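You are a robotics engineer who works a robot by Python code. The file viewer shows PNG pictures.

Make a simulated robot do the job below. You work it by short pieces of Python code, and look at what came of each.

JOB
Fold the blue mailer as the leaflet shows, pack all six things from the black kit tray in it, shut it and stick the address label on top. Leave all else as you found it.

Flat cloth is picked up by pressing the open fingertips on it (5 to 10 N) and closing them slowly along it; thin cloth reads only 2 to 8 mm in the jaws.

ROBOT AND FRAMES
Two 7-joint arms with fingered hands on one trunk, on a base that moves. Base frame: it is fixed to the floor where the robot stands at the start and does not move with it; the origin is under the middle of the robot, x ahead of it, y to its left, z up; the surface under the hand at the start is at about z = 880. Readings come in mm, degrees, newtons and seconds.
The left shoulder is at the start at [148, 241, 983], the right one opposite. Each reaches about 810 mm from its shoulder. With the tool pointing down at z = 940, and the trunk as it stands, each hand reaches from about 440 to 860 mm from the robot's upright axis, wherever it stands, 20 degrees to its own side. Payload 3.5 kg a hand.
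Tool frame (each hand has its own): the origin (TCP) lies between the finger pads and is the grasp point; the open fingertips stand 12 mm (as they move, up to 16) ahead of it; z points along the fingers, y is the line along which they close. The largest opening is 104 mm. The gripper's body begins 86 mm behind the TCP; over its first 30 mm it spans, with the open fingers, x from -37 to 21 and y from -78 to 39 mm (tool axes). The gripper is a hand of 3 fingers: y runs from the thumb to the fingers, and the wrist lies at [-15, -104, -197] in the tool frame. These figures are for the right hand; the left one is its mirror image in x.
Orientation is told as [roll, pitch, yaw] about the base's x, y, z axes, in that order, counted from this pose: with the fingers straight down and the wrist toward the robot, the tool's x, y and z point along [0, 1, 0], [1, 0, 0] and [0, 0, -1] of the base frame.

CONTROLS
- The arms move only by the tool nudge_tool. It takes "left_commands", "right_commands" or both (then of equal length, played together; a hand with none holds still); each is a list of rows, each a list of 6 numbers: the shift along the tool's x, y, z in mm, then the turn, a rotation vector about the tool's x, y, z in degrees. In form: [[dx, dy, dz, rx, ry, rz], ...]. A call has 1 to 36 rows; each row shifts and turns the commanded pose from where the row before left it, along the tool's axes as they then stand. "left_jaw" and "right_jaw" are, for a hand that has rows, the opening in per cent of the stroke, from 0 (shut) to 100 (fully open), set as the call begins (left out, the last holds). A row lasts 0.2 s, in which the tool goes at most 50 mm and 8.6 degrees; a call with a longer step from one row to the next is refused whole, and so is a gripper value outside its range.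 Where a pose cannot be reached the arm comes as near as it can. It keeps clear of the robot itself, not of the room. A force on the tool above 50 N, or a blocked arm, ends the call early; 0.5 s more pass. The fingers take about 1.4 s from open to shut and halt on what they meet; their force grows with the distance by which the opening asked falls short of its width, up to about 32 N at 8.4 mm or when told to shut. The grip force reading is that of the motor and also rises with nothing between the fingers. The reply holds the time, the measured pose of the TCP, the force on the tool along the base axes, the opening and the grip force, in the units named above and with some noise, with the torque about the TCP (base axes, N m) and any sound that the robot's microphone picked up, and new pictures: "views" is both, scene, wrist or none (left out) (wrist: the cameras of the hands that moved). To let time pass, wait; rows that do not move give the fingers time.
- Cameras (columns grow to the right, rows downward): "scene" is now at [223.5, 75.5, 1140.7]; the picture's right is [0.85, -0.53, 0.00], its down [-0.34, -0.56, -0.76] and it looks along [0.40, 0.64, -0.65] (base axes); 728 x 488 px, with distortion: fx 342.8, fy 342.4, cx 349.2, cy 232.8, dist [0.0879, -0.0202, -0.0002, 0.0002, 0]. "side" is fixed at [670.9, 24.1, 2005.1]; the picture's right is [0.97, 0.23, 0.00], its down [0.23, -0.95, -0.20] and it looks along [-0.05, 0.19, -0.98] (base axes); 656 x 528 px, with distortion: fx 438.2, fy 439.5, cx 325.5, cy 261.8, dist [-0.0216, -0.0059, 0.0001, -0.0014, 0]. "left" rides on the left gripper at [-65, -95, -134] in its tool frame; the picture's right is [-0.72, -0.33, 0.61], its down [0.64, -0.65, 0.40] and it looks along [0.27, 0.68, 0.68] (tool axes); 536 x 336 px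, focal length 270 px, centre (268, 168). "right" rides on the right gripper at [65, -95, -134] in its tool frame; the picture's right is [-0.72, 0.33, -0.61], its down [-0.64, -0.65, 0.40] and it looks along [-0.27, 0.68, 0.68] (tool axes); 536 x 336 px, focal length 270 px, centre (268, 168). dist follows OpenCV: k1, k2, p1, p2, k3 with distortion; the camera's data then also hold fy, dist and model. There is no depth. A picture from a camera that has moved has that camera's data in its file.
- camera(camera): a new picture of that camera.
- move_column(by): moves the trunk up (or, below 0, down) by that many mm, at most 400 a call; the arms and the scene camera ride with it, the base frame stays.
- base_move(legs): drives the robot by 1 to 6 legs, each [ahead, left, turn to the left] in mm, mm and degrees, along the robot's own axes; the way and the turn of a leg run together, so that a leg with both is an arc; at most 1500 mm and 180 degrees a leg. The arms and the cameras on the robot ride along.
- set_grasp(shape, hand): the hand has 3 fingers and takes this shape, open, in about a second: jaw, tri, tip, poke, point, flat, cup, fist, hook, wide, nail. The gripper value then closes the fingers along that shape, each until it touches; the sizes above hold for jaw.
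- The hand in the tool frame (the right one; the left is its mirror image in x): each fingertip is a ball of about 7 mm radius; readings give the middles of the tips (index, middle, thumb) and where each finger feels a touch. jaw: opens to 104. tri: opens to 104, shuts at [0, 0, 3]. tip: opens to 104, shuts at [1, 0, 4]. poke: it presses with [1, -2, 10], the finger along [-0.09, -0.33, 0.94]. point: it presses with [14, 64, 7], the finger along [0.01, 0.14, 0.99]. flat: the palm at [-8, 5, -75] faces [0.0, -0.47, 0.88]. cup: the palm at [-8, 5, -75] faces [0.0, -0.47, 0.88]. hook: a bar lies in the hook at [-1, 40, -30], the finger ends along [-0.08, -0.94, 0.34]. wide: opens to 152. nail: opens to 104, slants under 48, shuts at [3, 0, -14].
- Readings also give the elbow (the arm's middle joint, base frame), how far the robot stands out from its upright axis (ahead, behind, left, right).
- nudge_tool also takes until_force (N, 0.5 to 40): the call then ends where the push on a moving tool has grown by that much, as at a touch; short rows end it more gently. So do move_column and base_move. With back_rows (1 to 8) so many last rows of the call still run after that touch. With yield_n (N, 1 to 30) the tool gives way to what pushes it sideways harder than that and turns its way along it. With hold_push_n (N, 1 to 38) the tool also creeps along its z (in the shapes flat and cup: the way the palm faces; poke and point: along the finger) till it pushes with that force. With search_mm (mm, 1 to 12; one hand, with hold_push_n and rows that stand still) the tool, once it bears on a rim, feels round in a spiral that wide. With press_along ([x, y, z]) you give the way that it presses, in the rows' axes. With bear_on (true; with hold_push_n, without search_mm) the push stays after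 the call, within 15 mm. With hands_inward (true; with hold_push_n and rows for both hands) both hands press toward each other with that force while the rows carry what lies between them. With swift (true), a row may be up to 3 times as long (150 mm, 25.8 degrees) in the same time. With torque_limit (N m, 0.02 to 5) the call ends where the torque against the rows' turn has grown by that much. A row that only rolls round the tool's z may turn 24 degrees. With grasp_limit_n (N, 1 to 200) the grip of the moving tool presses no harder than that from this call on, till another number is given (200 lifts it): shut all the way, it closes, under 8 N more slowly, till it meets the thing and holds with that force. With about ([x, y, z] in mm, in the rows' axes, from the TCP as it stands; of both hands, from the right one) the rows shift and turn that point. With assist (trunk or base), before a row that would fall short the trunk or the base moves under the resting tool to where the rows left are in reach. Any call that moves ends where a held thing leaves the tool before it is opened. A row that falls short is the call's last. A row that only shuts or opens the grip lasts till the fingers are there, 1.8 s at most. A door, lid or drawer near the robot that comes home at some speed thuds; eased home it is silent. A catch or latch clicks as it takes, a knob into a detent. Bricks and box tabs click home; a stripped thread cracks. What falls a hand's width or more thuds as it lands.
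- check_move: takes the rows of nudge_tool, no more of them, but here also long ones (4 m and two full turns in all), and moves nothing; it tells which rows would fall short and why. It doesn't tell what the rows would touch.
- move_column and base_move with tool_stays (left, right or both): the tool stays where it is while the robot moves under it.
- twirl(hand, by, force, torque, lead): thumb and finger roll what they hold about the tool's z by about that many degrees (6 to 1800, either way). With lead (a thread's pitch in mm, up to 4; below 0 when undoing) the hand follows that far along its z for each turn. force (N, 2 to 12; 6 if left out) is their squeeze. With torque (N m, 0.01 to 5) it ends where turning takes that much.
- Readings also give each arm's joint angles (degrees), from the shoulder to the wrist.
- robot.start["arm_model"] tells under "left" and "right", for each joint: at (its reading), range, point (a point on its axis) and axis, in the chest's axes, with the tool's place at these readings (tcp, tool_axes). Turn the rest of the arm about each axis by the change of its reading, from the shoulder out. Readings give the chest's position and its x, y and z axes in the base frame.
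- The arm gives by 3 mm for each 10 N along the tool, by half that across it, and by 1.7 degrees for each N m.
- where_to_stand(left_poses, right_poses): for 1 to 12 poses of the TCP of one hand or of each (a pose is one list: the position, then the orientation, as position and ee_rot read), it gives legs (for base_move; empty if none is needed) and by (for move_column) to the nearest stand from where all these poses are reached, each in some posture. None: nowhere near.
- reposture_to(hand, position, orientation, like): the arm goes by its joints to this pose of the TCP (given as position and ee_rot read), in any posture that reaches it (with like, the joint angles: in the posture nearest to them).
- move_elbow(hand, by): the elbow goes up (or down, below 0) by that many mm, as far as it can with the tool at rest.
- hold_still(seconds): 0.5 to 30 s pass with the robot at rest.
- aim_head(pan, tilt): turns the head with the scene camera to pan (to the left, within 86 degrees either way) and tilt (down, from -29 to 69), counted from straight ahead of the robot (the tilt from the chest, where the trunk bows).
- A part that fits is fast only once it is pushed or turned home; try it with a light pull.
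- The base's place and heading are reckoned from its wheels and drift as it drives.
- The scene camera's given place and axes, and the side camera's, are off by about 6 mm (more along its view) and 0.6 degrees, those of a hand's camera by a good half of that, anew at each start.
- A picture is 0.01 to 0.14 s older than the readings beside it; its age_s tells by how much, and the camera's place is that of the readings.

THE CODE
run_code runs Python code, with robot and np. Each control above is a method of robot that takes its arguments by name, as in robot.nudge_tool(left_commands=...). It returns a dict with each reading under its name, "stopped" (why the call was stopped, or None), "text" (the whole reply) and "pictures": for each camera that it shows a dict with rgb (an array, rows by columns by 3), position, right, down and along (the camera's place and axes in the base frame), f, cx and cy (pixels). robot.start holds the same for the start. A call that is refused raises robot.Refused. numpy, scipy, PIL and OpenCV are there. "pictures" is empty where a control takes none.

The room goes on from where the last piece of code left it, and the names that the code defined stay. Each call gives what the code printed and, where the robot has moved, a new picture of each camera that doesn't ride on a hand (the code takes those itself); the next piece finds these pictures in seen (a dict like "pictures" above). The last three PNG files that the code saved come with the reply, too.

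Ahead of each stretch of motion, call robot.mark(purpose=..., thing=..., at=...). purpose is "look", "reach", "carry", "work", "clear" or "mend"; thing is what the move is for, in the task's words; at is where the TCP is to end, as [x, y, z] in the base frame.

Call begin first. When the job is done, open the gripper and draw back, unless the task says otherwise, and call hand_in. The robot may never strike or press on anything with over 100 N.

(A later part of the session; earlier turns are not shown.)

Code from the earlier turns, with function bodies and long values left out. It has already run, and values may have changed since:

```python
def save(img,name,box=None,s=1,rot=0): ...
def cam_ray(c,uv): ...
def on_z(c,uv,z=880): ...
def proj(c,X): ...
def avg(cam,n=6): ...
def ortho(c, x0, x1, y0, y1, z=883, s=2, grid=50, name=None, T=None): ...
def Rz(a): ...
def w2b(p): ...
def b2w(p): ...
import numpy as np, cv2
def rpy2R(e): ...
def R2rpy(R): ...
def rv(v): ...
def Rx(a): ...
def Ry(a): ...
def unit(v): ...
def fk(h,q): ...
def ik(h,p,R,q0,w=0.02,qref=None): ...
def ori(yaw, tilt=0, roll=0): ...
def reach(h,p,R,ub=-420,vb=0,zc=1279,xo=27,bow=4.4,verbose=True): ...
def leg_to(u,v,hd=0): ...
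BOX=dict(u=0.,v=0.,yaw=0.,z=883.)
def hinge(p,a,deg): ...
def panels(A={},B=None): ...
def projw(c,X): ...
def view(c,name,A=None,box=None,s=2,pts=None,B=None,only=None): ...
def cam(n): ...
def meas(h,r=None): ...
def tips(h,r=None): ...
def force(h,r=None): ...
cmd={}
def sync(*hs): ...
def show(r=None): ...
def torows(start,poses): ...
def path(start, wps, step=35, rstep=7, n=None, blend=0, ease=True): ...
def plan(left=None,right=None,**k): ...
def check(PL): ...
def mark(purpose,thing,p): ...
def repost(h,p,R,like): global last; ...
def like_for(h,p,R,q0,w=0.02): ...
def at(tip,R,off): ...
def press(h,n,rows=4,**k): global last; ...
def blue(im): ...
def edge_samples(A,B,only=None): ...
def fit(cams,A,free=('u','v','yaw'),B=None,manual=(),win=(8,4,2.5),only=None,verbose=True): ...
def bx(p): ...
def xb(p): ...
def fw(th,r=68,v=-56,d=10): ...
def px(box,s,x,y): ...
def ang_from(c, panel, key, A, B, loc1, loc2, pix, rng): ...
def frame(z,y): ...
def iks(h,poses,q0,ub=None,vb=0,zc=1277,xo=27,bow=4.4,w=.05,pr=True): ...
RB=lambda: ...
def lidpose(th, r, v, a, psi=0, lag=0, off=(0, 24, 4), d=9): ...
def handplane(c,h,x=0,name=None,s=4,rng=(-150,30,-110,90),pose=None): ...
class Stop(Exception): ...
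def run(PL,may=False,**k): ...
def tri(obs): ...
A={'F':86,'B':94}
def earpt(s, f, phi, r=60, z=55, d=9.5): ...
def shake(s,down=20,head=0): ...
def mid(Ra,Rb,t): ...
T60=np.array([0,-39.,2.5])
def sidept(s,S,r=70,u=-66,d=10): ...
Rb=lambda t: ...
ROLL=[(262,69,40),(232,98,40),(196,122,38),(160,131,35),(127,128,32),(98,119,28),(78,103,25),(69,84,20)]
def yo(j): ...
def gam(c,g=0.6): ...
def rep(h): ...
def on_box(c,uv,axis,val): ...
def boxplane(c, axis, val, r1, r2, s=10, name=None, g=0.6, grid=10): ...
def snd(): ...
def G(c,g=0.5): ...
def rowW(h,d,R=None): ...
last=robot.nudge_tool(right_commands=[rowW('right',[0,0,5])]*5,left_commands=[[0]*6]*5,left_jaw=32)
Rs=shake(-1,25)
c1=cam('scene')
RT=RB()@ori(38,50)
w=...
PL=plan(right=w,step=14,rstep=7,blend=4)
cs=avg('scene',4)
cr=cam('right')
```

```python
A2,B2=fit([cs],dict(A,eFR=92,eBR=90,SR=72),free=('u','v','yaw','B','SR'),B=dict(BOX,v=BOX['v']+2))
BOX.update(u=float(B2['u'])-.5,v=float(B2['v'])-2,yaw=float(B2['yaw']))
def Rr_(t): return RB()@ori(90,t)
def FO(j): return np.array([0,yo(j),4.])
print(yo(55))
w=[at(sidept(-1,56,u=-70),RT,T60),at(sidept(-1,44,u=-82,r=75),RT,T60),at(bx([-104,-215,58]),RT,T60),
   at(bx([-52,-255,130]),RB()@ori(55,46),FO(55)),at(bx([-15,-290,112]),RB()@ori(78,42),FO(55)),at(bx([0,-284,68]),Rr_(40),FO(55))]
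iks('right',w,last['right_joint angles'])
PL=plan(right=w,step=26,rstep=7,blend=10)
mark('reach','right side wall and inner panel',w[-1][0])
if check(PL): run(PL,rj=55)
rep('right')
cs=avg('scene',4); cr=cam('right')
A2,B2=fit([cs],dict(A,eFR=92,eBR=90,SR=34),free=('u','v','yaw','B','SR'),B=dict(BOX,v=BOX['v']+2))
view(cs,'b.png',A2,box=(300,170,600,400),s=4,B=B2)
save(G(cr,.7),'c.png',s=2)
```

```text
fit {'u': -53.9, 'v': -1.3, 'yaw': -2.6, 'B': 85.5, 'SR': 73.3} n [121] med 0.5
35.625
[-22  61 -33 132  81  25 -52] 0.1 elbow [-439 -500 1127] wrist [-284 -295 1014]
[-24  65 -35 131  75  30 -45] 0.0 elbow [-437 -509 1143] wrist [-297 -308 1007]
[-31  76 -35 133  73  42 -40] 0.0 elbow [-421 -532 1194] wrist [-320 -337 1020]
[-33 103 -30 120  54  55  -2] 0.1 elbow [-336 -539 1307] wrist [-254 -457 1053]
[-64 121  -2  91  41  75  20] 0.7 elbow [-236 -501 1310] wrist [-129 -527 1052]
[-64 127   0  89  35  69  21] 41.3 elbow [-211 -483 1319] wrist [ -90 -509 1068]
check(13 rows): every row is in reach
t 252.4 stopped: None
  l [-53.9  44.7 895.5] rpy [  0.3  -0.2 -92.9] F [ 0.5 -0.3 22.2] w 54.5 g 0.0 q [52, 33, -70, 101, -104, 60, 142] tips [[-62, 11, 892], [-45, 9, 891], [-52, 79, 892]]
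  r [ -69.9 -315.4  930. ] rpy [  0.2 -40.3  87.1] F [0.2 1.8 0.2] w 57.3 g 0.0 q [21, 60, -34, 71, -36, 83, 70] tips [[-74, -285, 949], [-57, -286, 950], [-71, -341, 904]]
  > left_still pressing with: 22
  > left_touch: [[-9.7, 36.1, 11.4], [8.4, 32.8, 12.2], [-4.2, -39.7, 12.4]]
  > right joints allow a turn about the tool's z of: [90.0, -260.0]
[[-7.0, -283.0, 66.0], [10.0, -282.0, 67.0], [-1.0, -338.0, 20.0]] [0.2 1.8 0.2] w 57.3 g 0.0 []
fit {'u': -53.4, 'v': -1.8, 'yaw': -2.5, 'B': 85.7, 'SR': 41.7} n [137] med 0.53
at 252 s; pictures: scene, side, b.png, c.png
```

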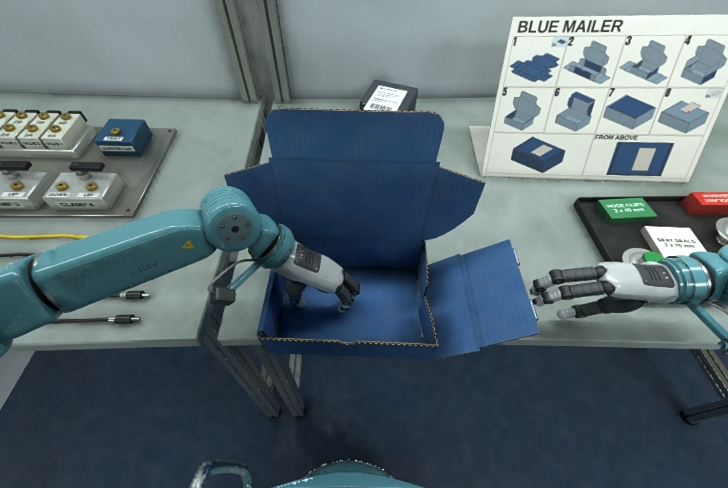

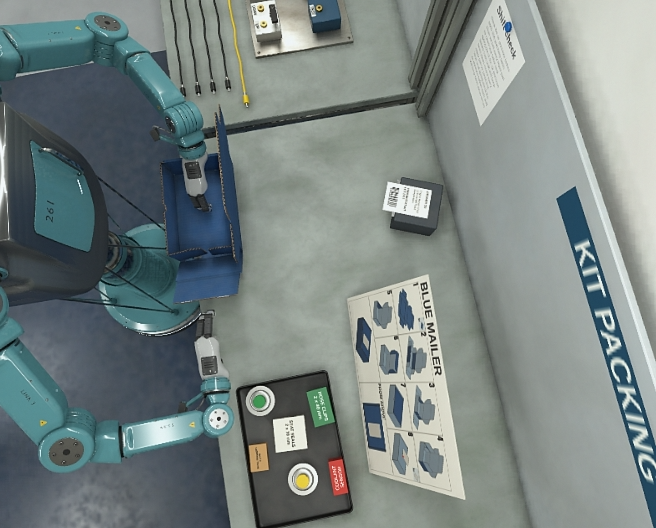

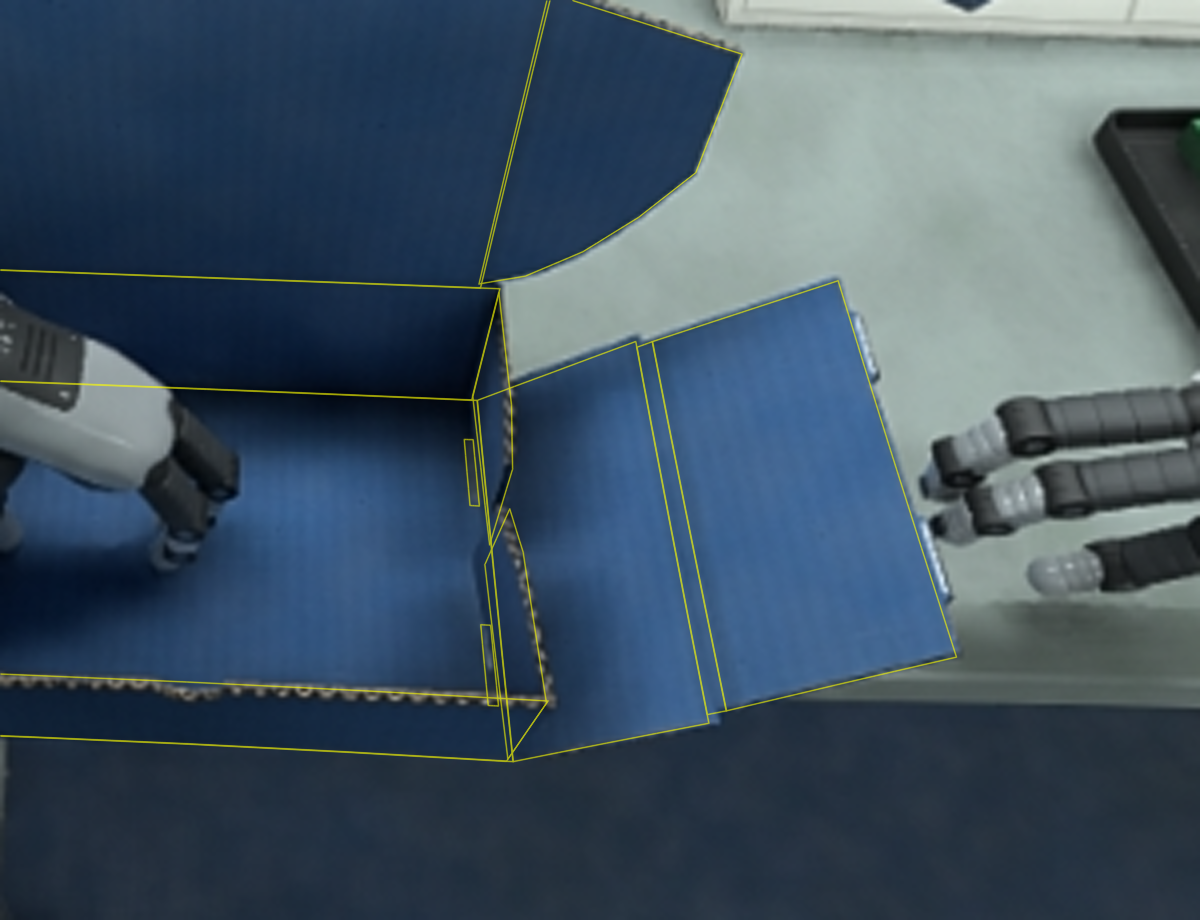

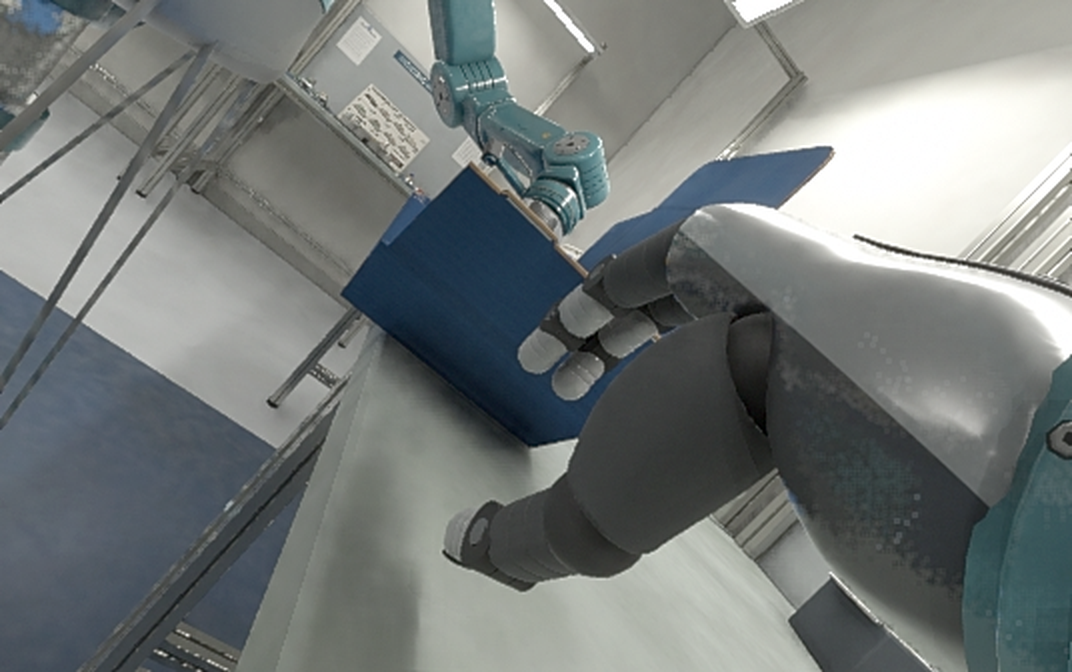

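```python
BOX.update(u=-54,v=-3.6,yaw=-2.5)
U=[3,6,9,12,14,15,15,15]
w=[at(bx([u,-v,z]),Rr_(t),FO(55)) for u,(v,z,t) in zip(U,[(250,74,40),(226,101,40),(194,123,38)]+ROLL[3:])]
PL=plan(right=w,step=17,rstep=7,blend=6)
mark('work','right side wall and inner panel',bx([15,-124,13]))
if check(PL): run(PL,quiet=True)
rep('right'); rep('left')
cs=avg('scene',3); cr=cam('right')
view(cs,'b.png',dict(A,eFR=92,eBR=90,SR=90,PR=50,IR=45),box=(300,170,600,400),s=4,B=dict(BOX,v=BOX['v']+2))
save(G(cr,.7),'c.png',s=2)
```

```text
check(17 rows): every row is in reach
[[9.0, -65.0, 86.0], [26.0, -66.0, 87.0], [15.0, -134.0, 62.0]] [-0.  -1.3  1.5] w 57.8 g 0.1 ['right_touch: [-, [-10.3, 34.6, 12.2], -]']
[[-9.0, 15.0, 8.0], [8.0, 15.0, 8.0], [-2.0, 83.0, 9.0]] [-0.6  1.4 23. ] w 54.2 g 0.1 ['left_touch: [[-9.1, 35.6, 12.2], [7.9, 34.4, 12.2], [-4.2, -39.1, 11.5]]']
at 256 s; pictures: scene, side, b.png, c.png
```

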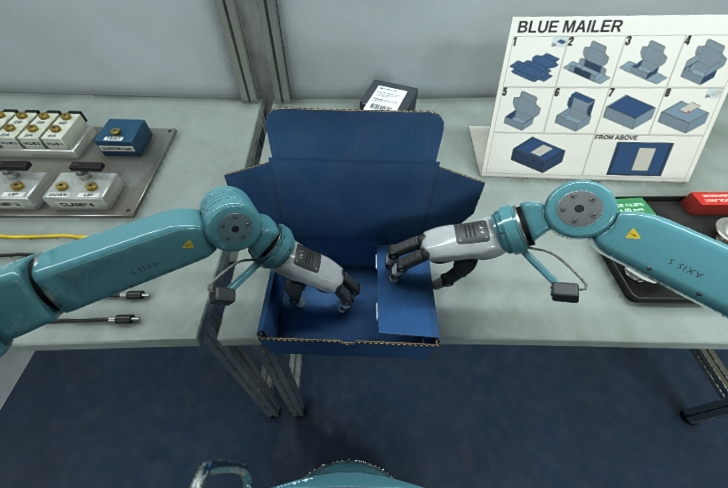

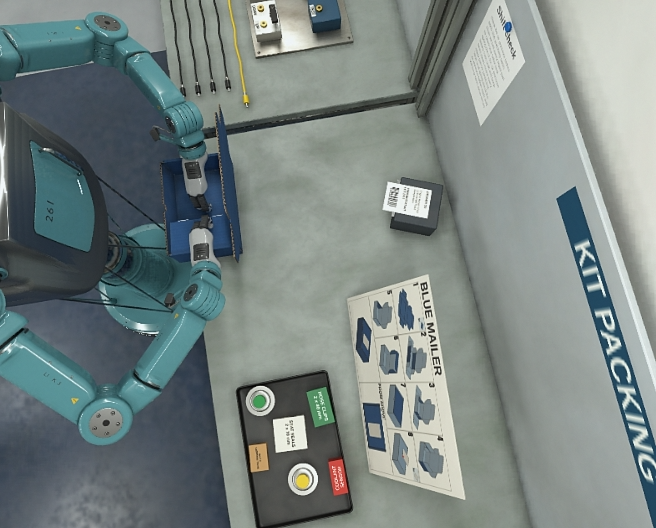

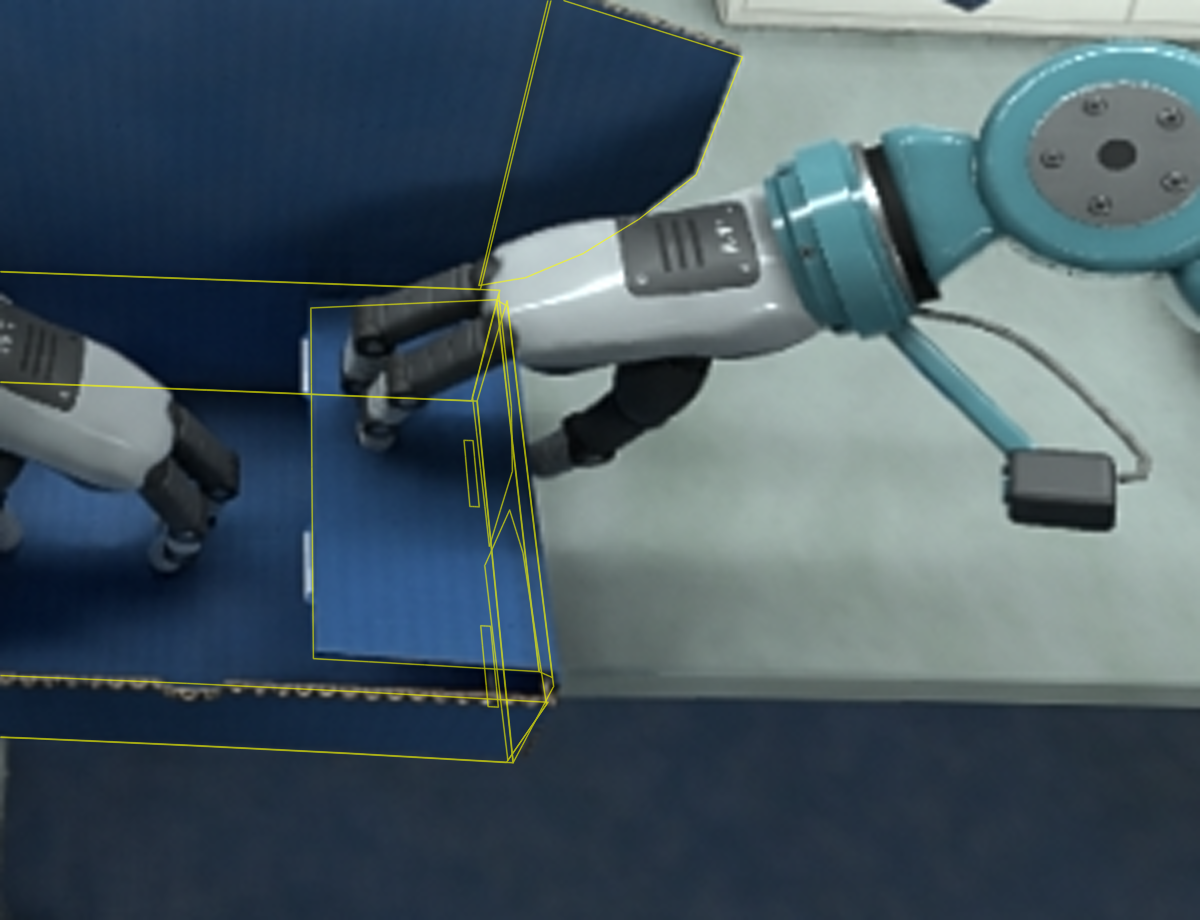

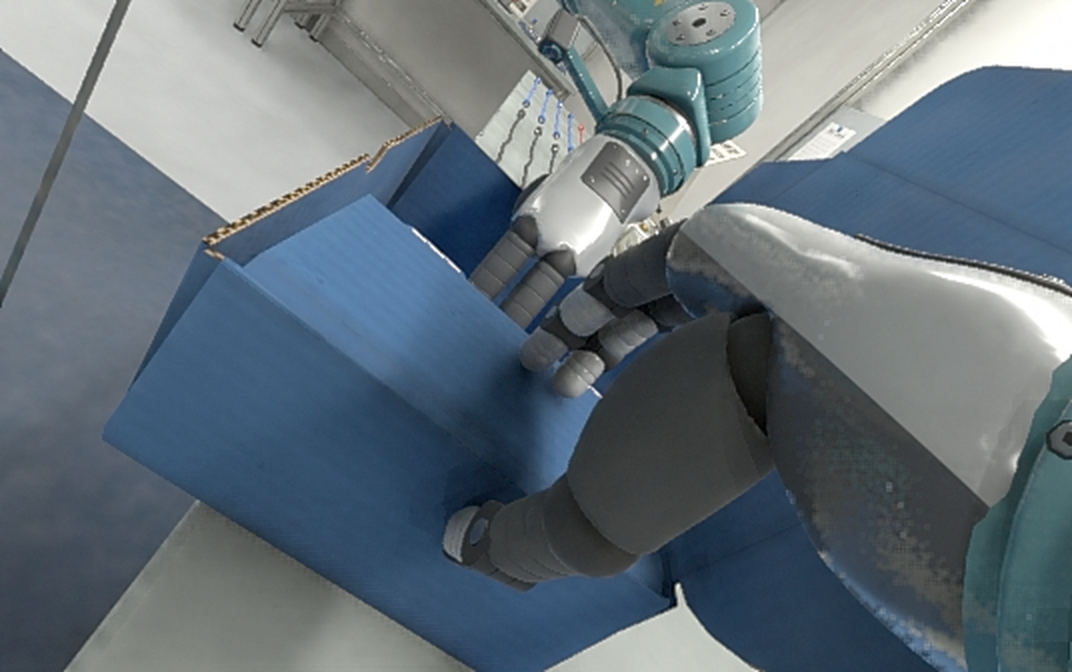

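```python
for j,v,z,t in [(58,67,64,14),(47,75,42,12),(35,88,24,10)]:
    PL=plan(right=[at(bx([15,-v,z]),Rr_(t),FO(j))],step=11,ease=False)
    run(PL,rj=j,quiet=True); rep('right')
PL=plan(right=[(bx([15,-124,14]),Rr_(8))],step=4,ease=False)
run(PL,rj=0,quiet=True,grasp_limit_n=12); rep('right')
print([k for k in last if 'sound' in k or 'heard' in k])
cs=avg('scene',3); cr=cam('right'); cl=cam('left')
view(cs,'b.png',dict(A,eFR=90,eBR=90,SR=90,PR=90,IR=90),box=(300,170,600,400),s=4,B=dict(BOX,v=BOX['v']+2))
save(G(cr,.7),'c.png',s=2); save(G(cl,.6),'a.png',s=2)
```

```text
[[8.0, -66.0, 66.0], [25.0, -64.0, 65.0], [14.0, -139.0, 47.0]] [0.5 0.4 3.8] w 61.1 g 0.0 ['right_touch: [[6.2, 34.0, 9.4], [-14.1, 38.4, 12.2], -]']
[[9.0, -73.0, 43.0], [25.0, -71.0, 44.0], [14.0, -134.0, 31.0]] [-0.5 -0.6  2.3] w 50.1 g 5.1 ['right_touch: [[5.8, 28.4, 6.9], -, [0.2, -22.9, 3.4]]']
[[8.0, -94.0, 25.0], [25.0, -90.0, 24.0], [14.0, -134.0, 20.0]] [-1.1 -4.1  4.6] w 35.0 g 10.9 ['right_touch: [[5.9, 16.4, 4.5], -, [1.0, -14.0, 2.7]]']
[[9.0, -98.0, 22.0], [27.0, -96.0, 23.0], [14.0, -133.0, 16.0]] [-0.9  3.8 14.4] w 29.2 g 12.0 ['right_touch: [[4.8, 17.5, 4.3], [-10.1, 17.4, 3.7], [0.6, -9.8, 2.0]]']
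[]
at 261 s; pictures: scene, side, b.png, c.png, a.png
```

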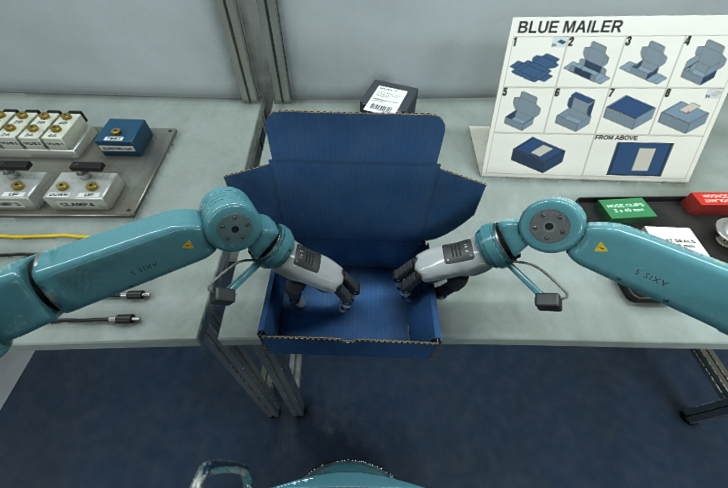

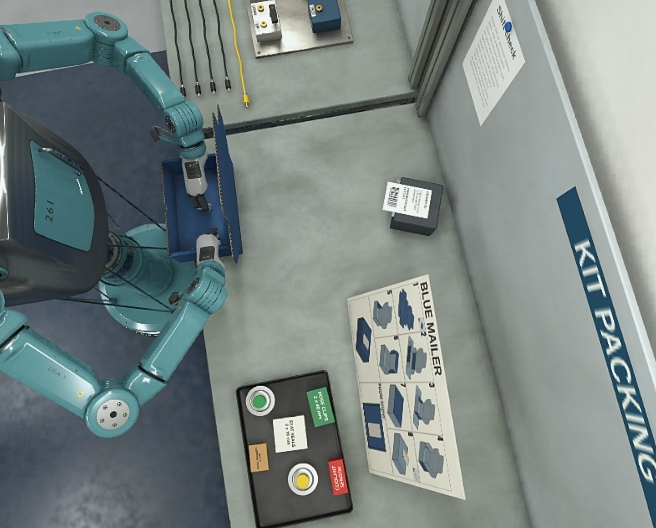

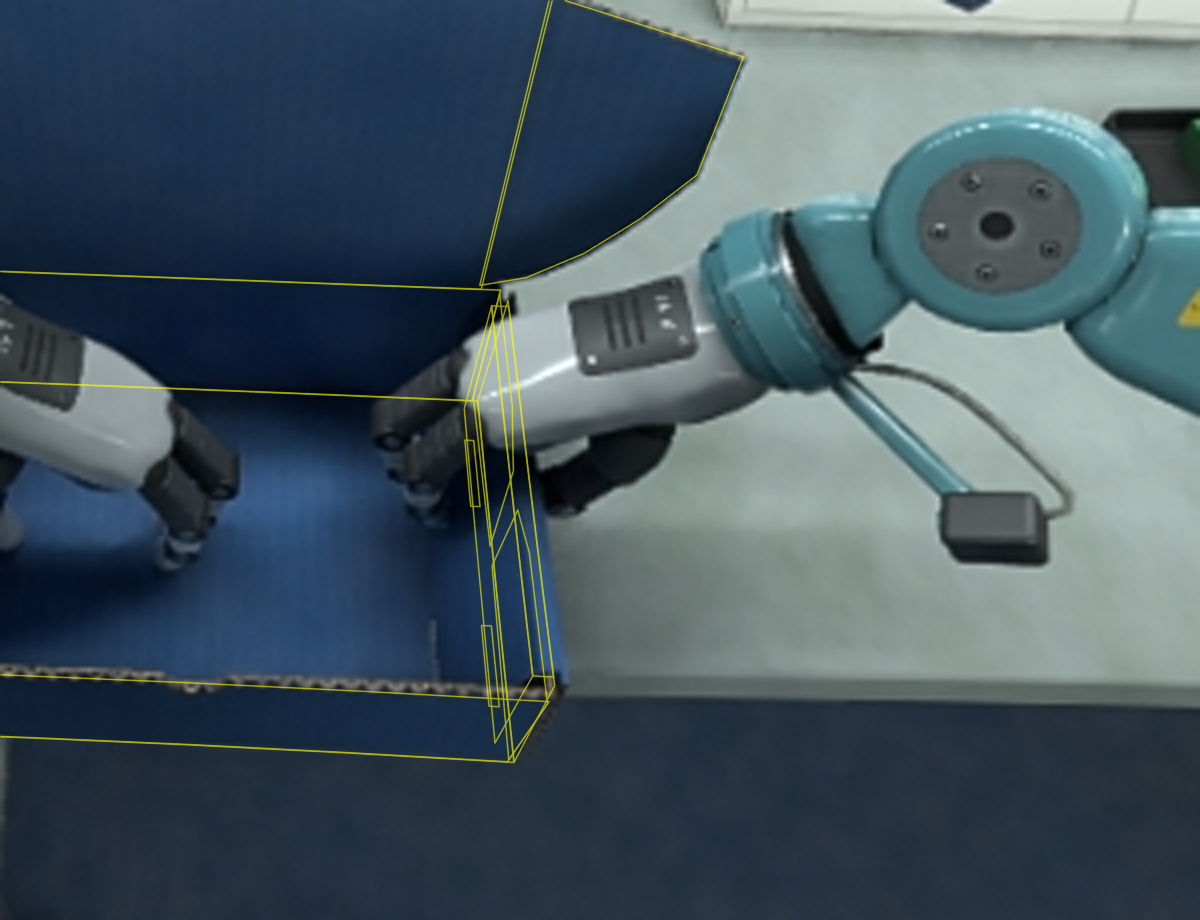

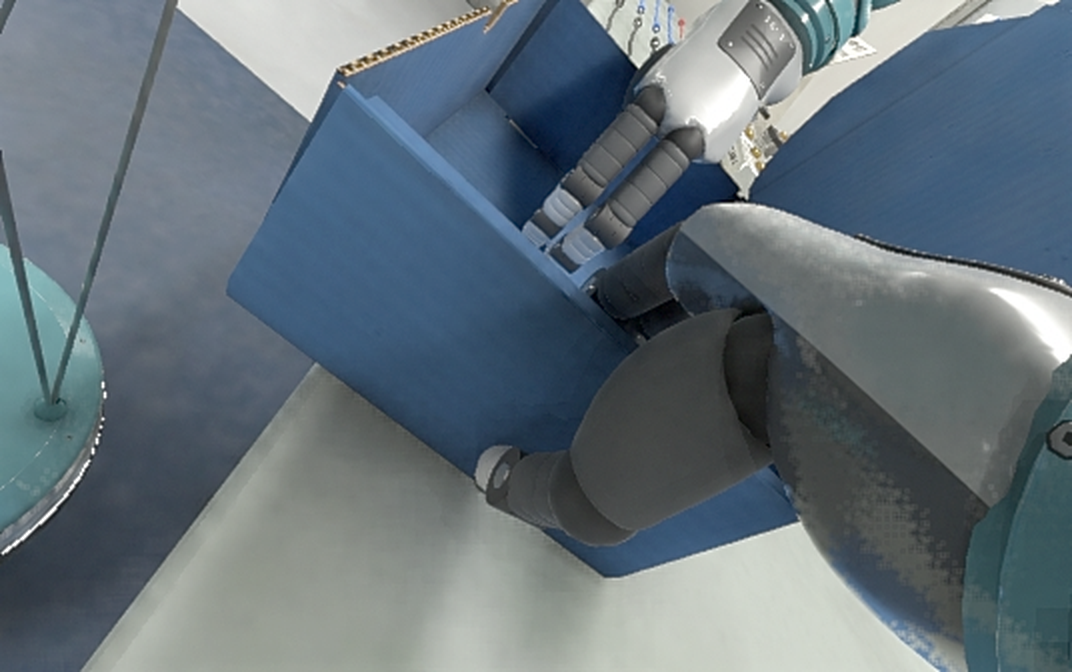

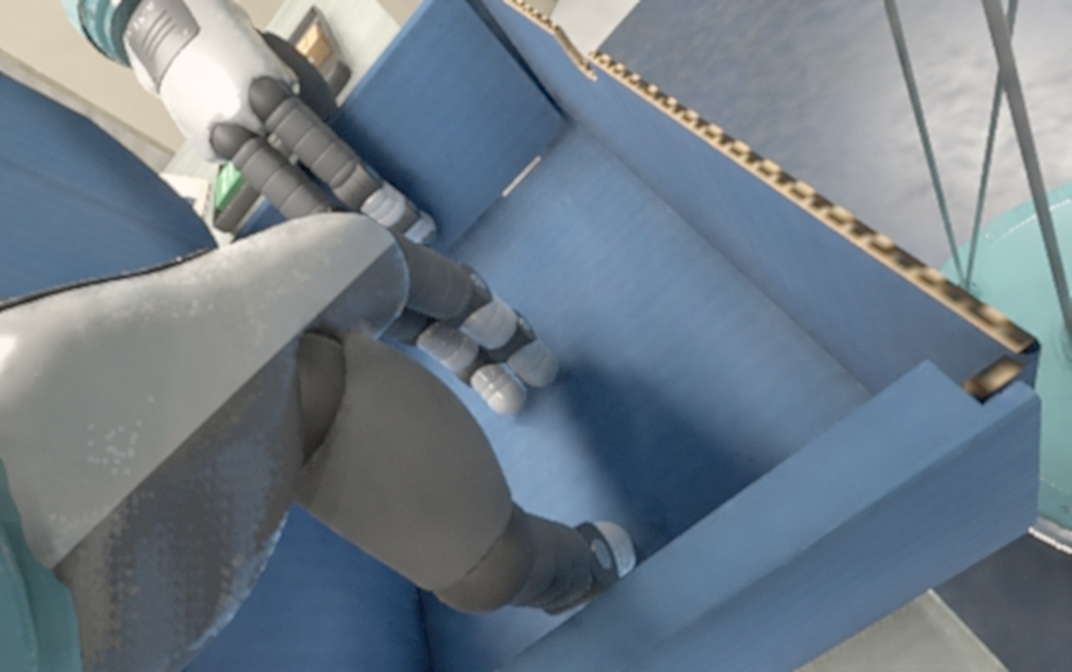

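```python
PL=plan(right=[(bx([15,-123,21]),Rr_(8))],step=2.5,ease=False)
run(PL,rj=0,quiet=True,grasp_limit_n=200); rep('right'); rep('left')
print([k for k in last if 'sound' in k or 'heard' in k])
cs=avg('scene',3); cr=cam('right'); cl=avg('left',4)
view(cs,'b.png',dict(A,eFR=90,eBR=90,SR=90,PR=90,IR=90),box=(300,170,600,400),s=4,B=dict(BOX,v=BOX['v']+2))
save(G(cr,.7),'c.png',s=2); save(G(cl,.8),'a.png',box=(130,0,330,160),s=5)
```

```text
[[9.0, -100.0, 21.0], [27.0, -99.0, 22.0], [16.0, -134.0, 18.0]] [ 0.5  7.4 16.4] w 25.8 g 32.4 ['right_touch: [[6.0, 17.7, 4.0], [-11.1, 18.2, 3.0], [1.0, -7.4, 2.3]]']
[[-8.0, 15.0, 8.0], [9.0, 15.0, 8.0], [-1.0, 84.0, 9.0]] [ 1.1 -0.4 22.6] w 54.1 g 0.1 ['left_touch: [[-10.6, 36.1, 11.4], [7.5, 32.7, 12.3], [-3.9, -39.2, 11.4]]']
[]
at 262 s; pictures: scene, side, b.png, c.png, a.png
```

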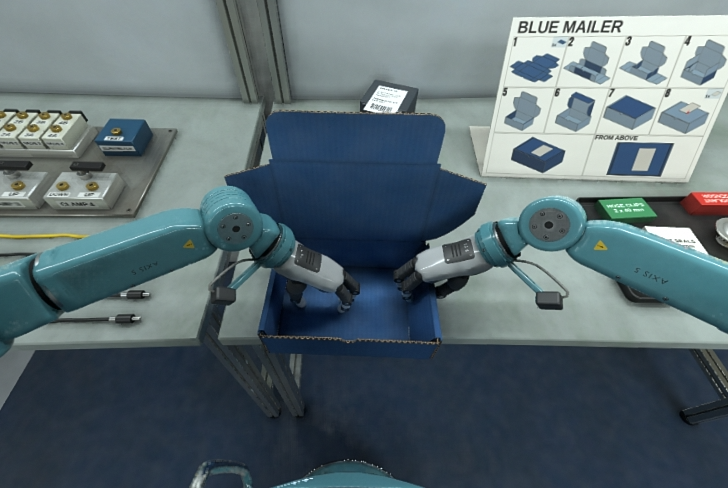

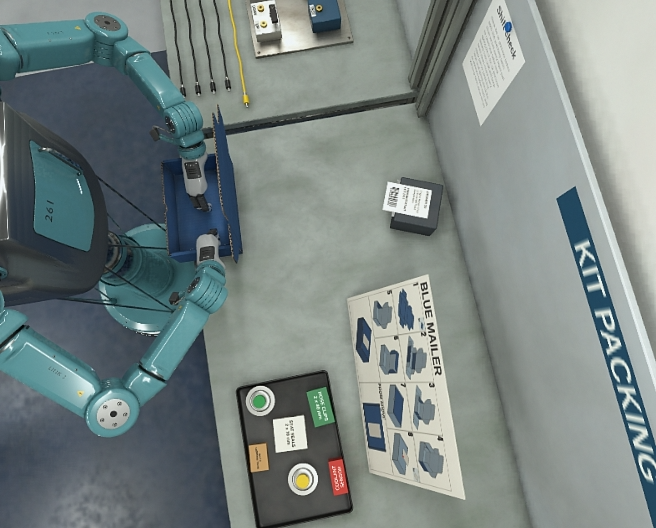

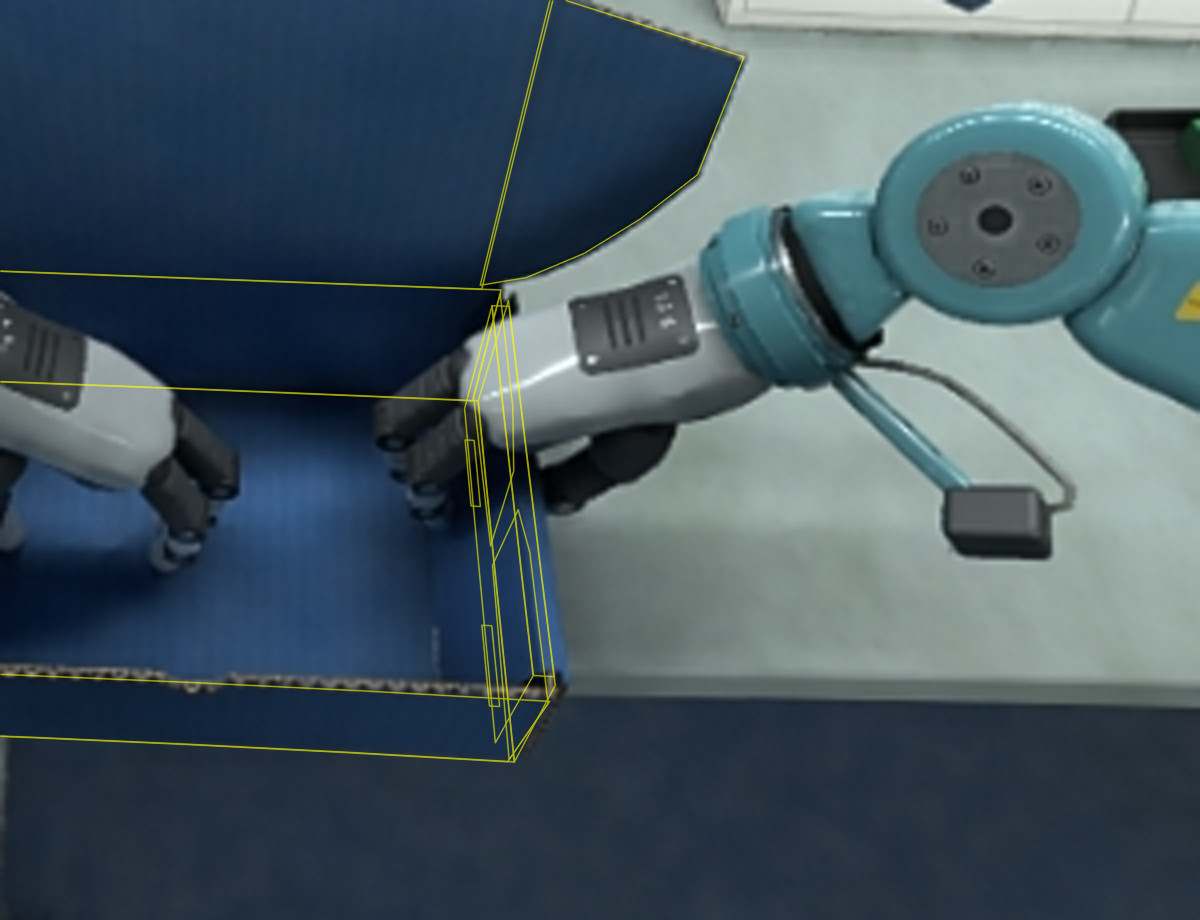

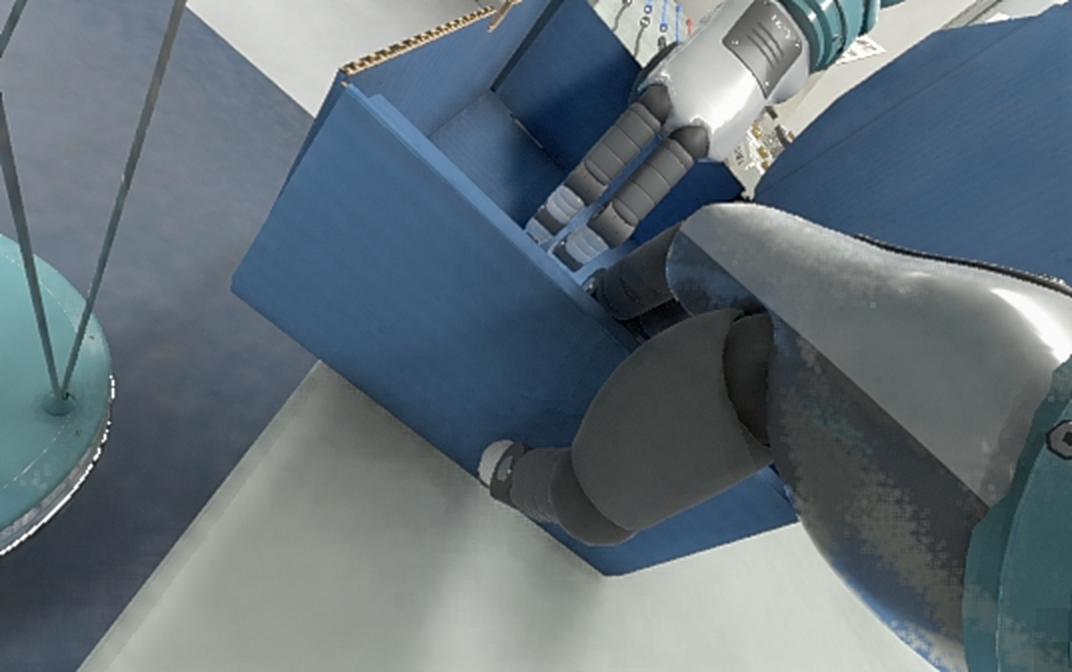

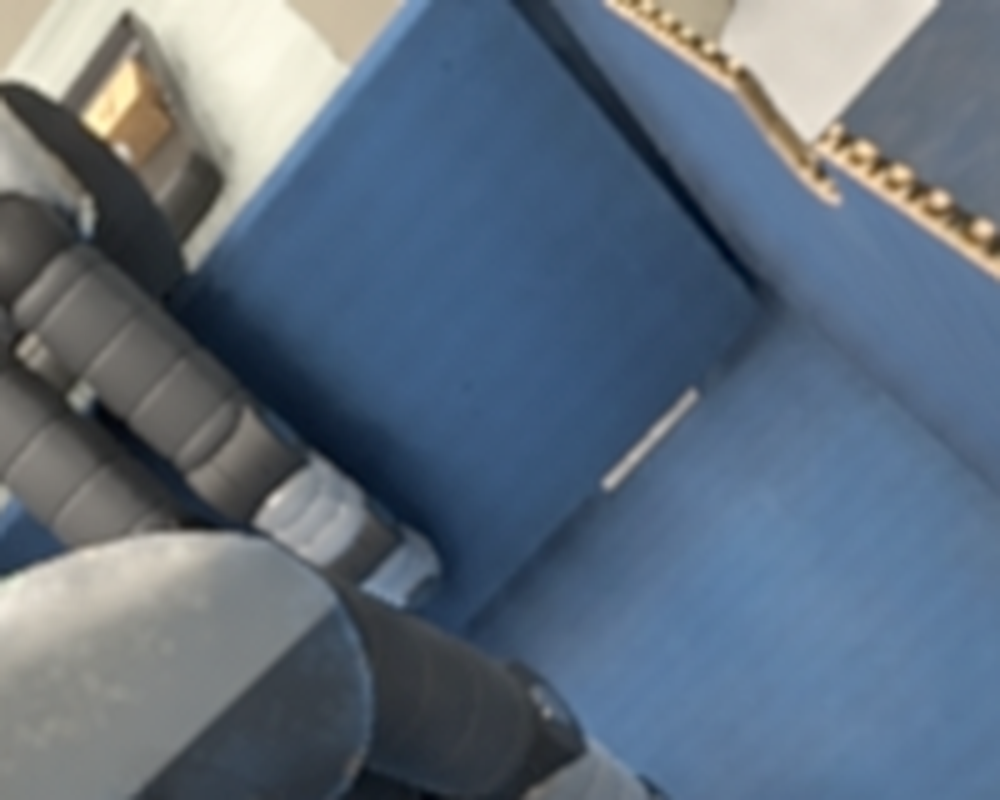

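```python
print(np.round(xb(meas('right')[0]),1))
PL=plan(right=[(bx([15,-121,28]),Rr_(15))],step=2,rstep=2,ease=False)
run(PL,quiet=True); rep('right'); rep('left'); print(np.round(xb(meas('right')[0]),1),last['right_moment'])
print([k for k in last if 'sound' in k or 'heard' in k])
cs=avg('scene',3); cr=cam('right'); cl=avg('left',4)
save(G(cr,.7),'c.png',s=2); save(G(cl,.8),'a.png',box=(130,0,330,160),s=5)
```

```text
[  15.6 -121.2   20.6]
[[9.0, -114.0, 21.0], [27.0, -114.0, 22.0], [15.0, -132.0, 19.0]] [ 0.9 -2.3  0.4] w 16.3 g 32.3 ['right_touch: [[8.6, 7.0, 1.8], [-10.8, 6.6, 0.1], [1.4, -3.0, 0.9]]']
[[-8.0, 13.0, 6.0], [9.0, 14.0, 7.0], [-1.0, 82.0, 8.0]] [-1.9  0.1 22.4] w 54.0 g 0.1 ['left_touch: [[-9.5, 37.6, 11.8], [7.5, 31.6, 11.8], [-3.5, -39.8, 12.2]]']
[  16.5 -125.1   20.4] [-0.02, -0.03, -0.05]
[]
at 263 s; pictures: scene, side, c.png, a.png
```

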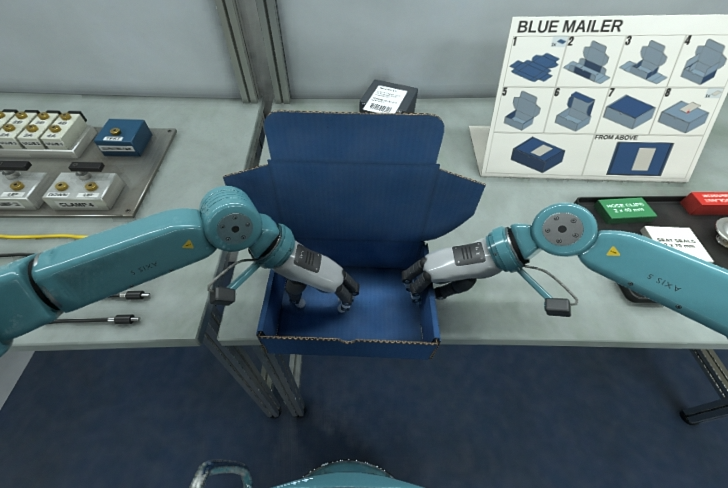

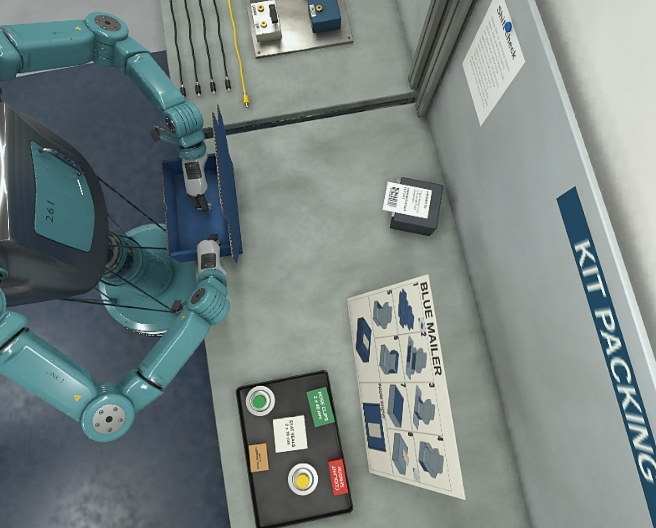

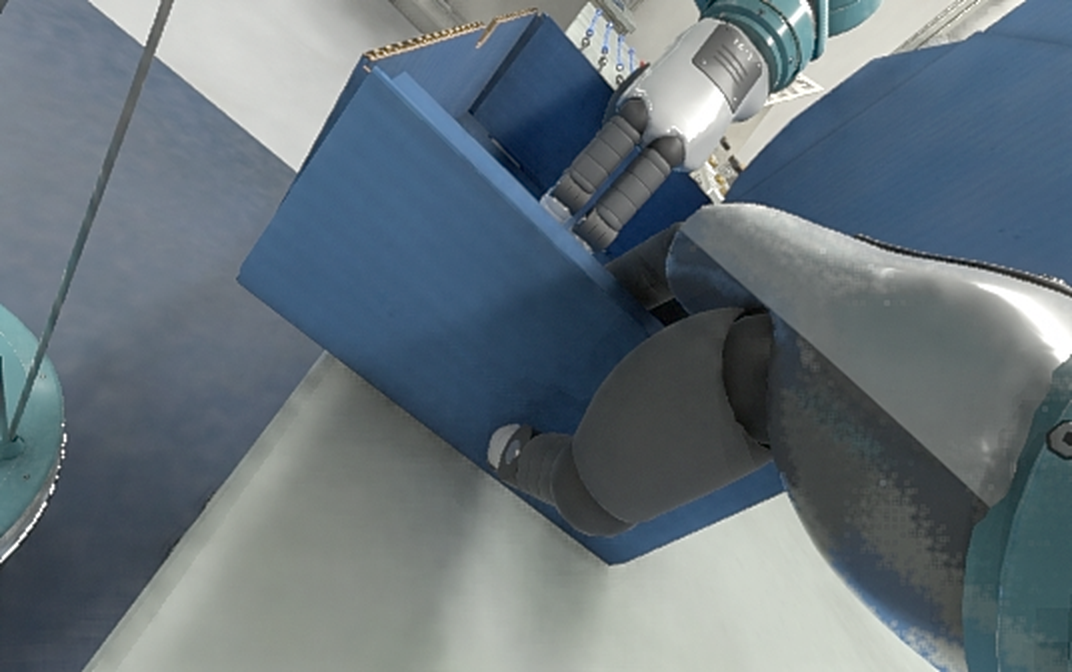

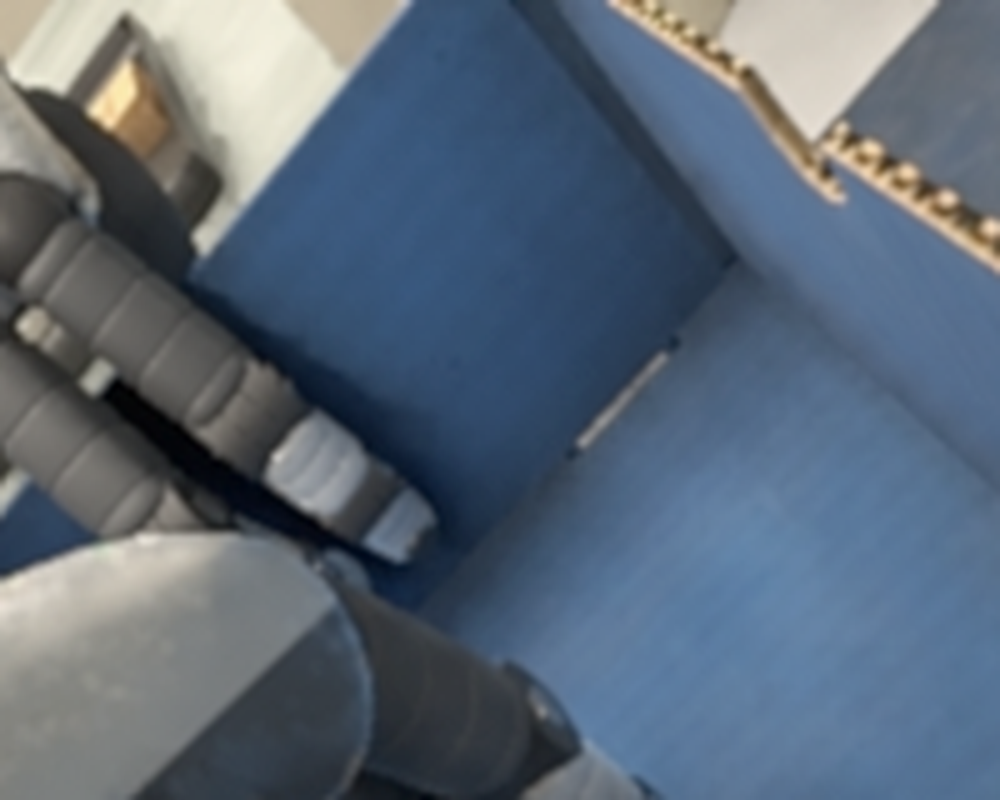

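```python
p,R=meas('left'); cmd['left']=(p-[0,0,7.5],R)
RLs=RB()@ori(-90,22)
w=[(bx([-6,46,55]),RB()@ori(-90,3)),(bx([-24,-15,100]),RB()@ori(-90,14)),at(bx([-35,-112,112]),RLs,FO(52)),at(bx([-35,-119,96]),RLs,FO(52))]
iks('left',w,last['left_joint angles'])
PL=plan(left=w,step=26,rstep=6,blend=12)
mark('reach','right inner panel tabs',w[-1][0])
if check(PL): run(PL)
sync('left'); rep('left'); rep('right')
cl=avg('left',4); cr=avg('right',4)
save(G(cr,.7),'c.png',box=(120,0,360,200),s=5); save(G(cl,.7),'a.png',box=(206,130,386,320),s=6)
```

```text
[  54   36  -67  107 -100   61  146] 0.0 elbow [-188  392 1118] wrist [ -38  156 1130]
[ 52  32 -64 111 -99  56 150] 0.0 elbow [-185  376 1107] wrist [ -57  131 1150]
[  49   25  -65  109 -103   49  151] 0.0 elbow [-185  340 1083] wrist [ -70   89 1130]
[  47   23  -66  106 -104   48  149] 0.0 elbow [-188  333 1077] wrist [ -70   82 1114]
check(10 rows): every row is in reach
t 266.0 stopped: None
  l [-94.9 -82.4 966.4] rpy [ -0.5 -21.9 -92.3] F [0.6 0.3 0.4] w 53.7 g 0.0 q [46, 24, -66, 107, -104, 48, 148] tips [[-102, -115, 975], [-85, -116, 976], [-93, -51, 951]]
  r [ -44.3 -129.2  903.3] rpy [  0.2 -13.9  87.7] F [-0.1 -0.4  2.6] w 12.1 g 31.6 q [42, 49, -60, 101, -80, 50, 119] tips [[-47, -118, 904], [-33, -118, 905], [-44, -135, 901]]
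  > right_touch: [[3.5, 6.9, 2.0], [-10.9, 7.6, 0.0], [-1.3, -3.1, 1.1]]
  > left joints allow a turn about the tool's z of: [290.0, -40.0]
[[-43.0, -113.0, 92.0], [-26.0, -114.0, 92.0], [-37.0, -49.0, 67.0]] [0.6 0.3 0.4] w 53.7 g 0.0 []
[[12.0, -114.0, 21.0], [26.0, -114.0, 22.0], [15.0, -131.0, 18.0]] [-0.1 -0.4  2.6] w 12.1 g 31.6 ['right_touch: [[3.5, 6.9, 2.0], [-10.9, 7.6, 0.0], [-1.3, -3.1, 1.1]]']
at 266 s; pictures: scene, side, c.png, a.png
```

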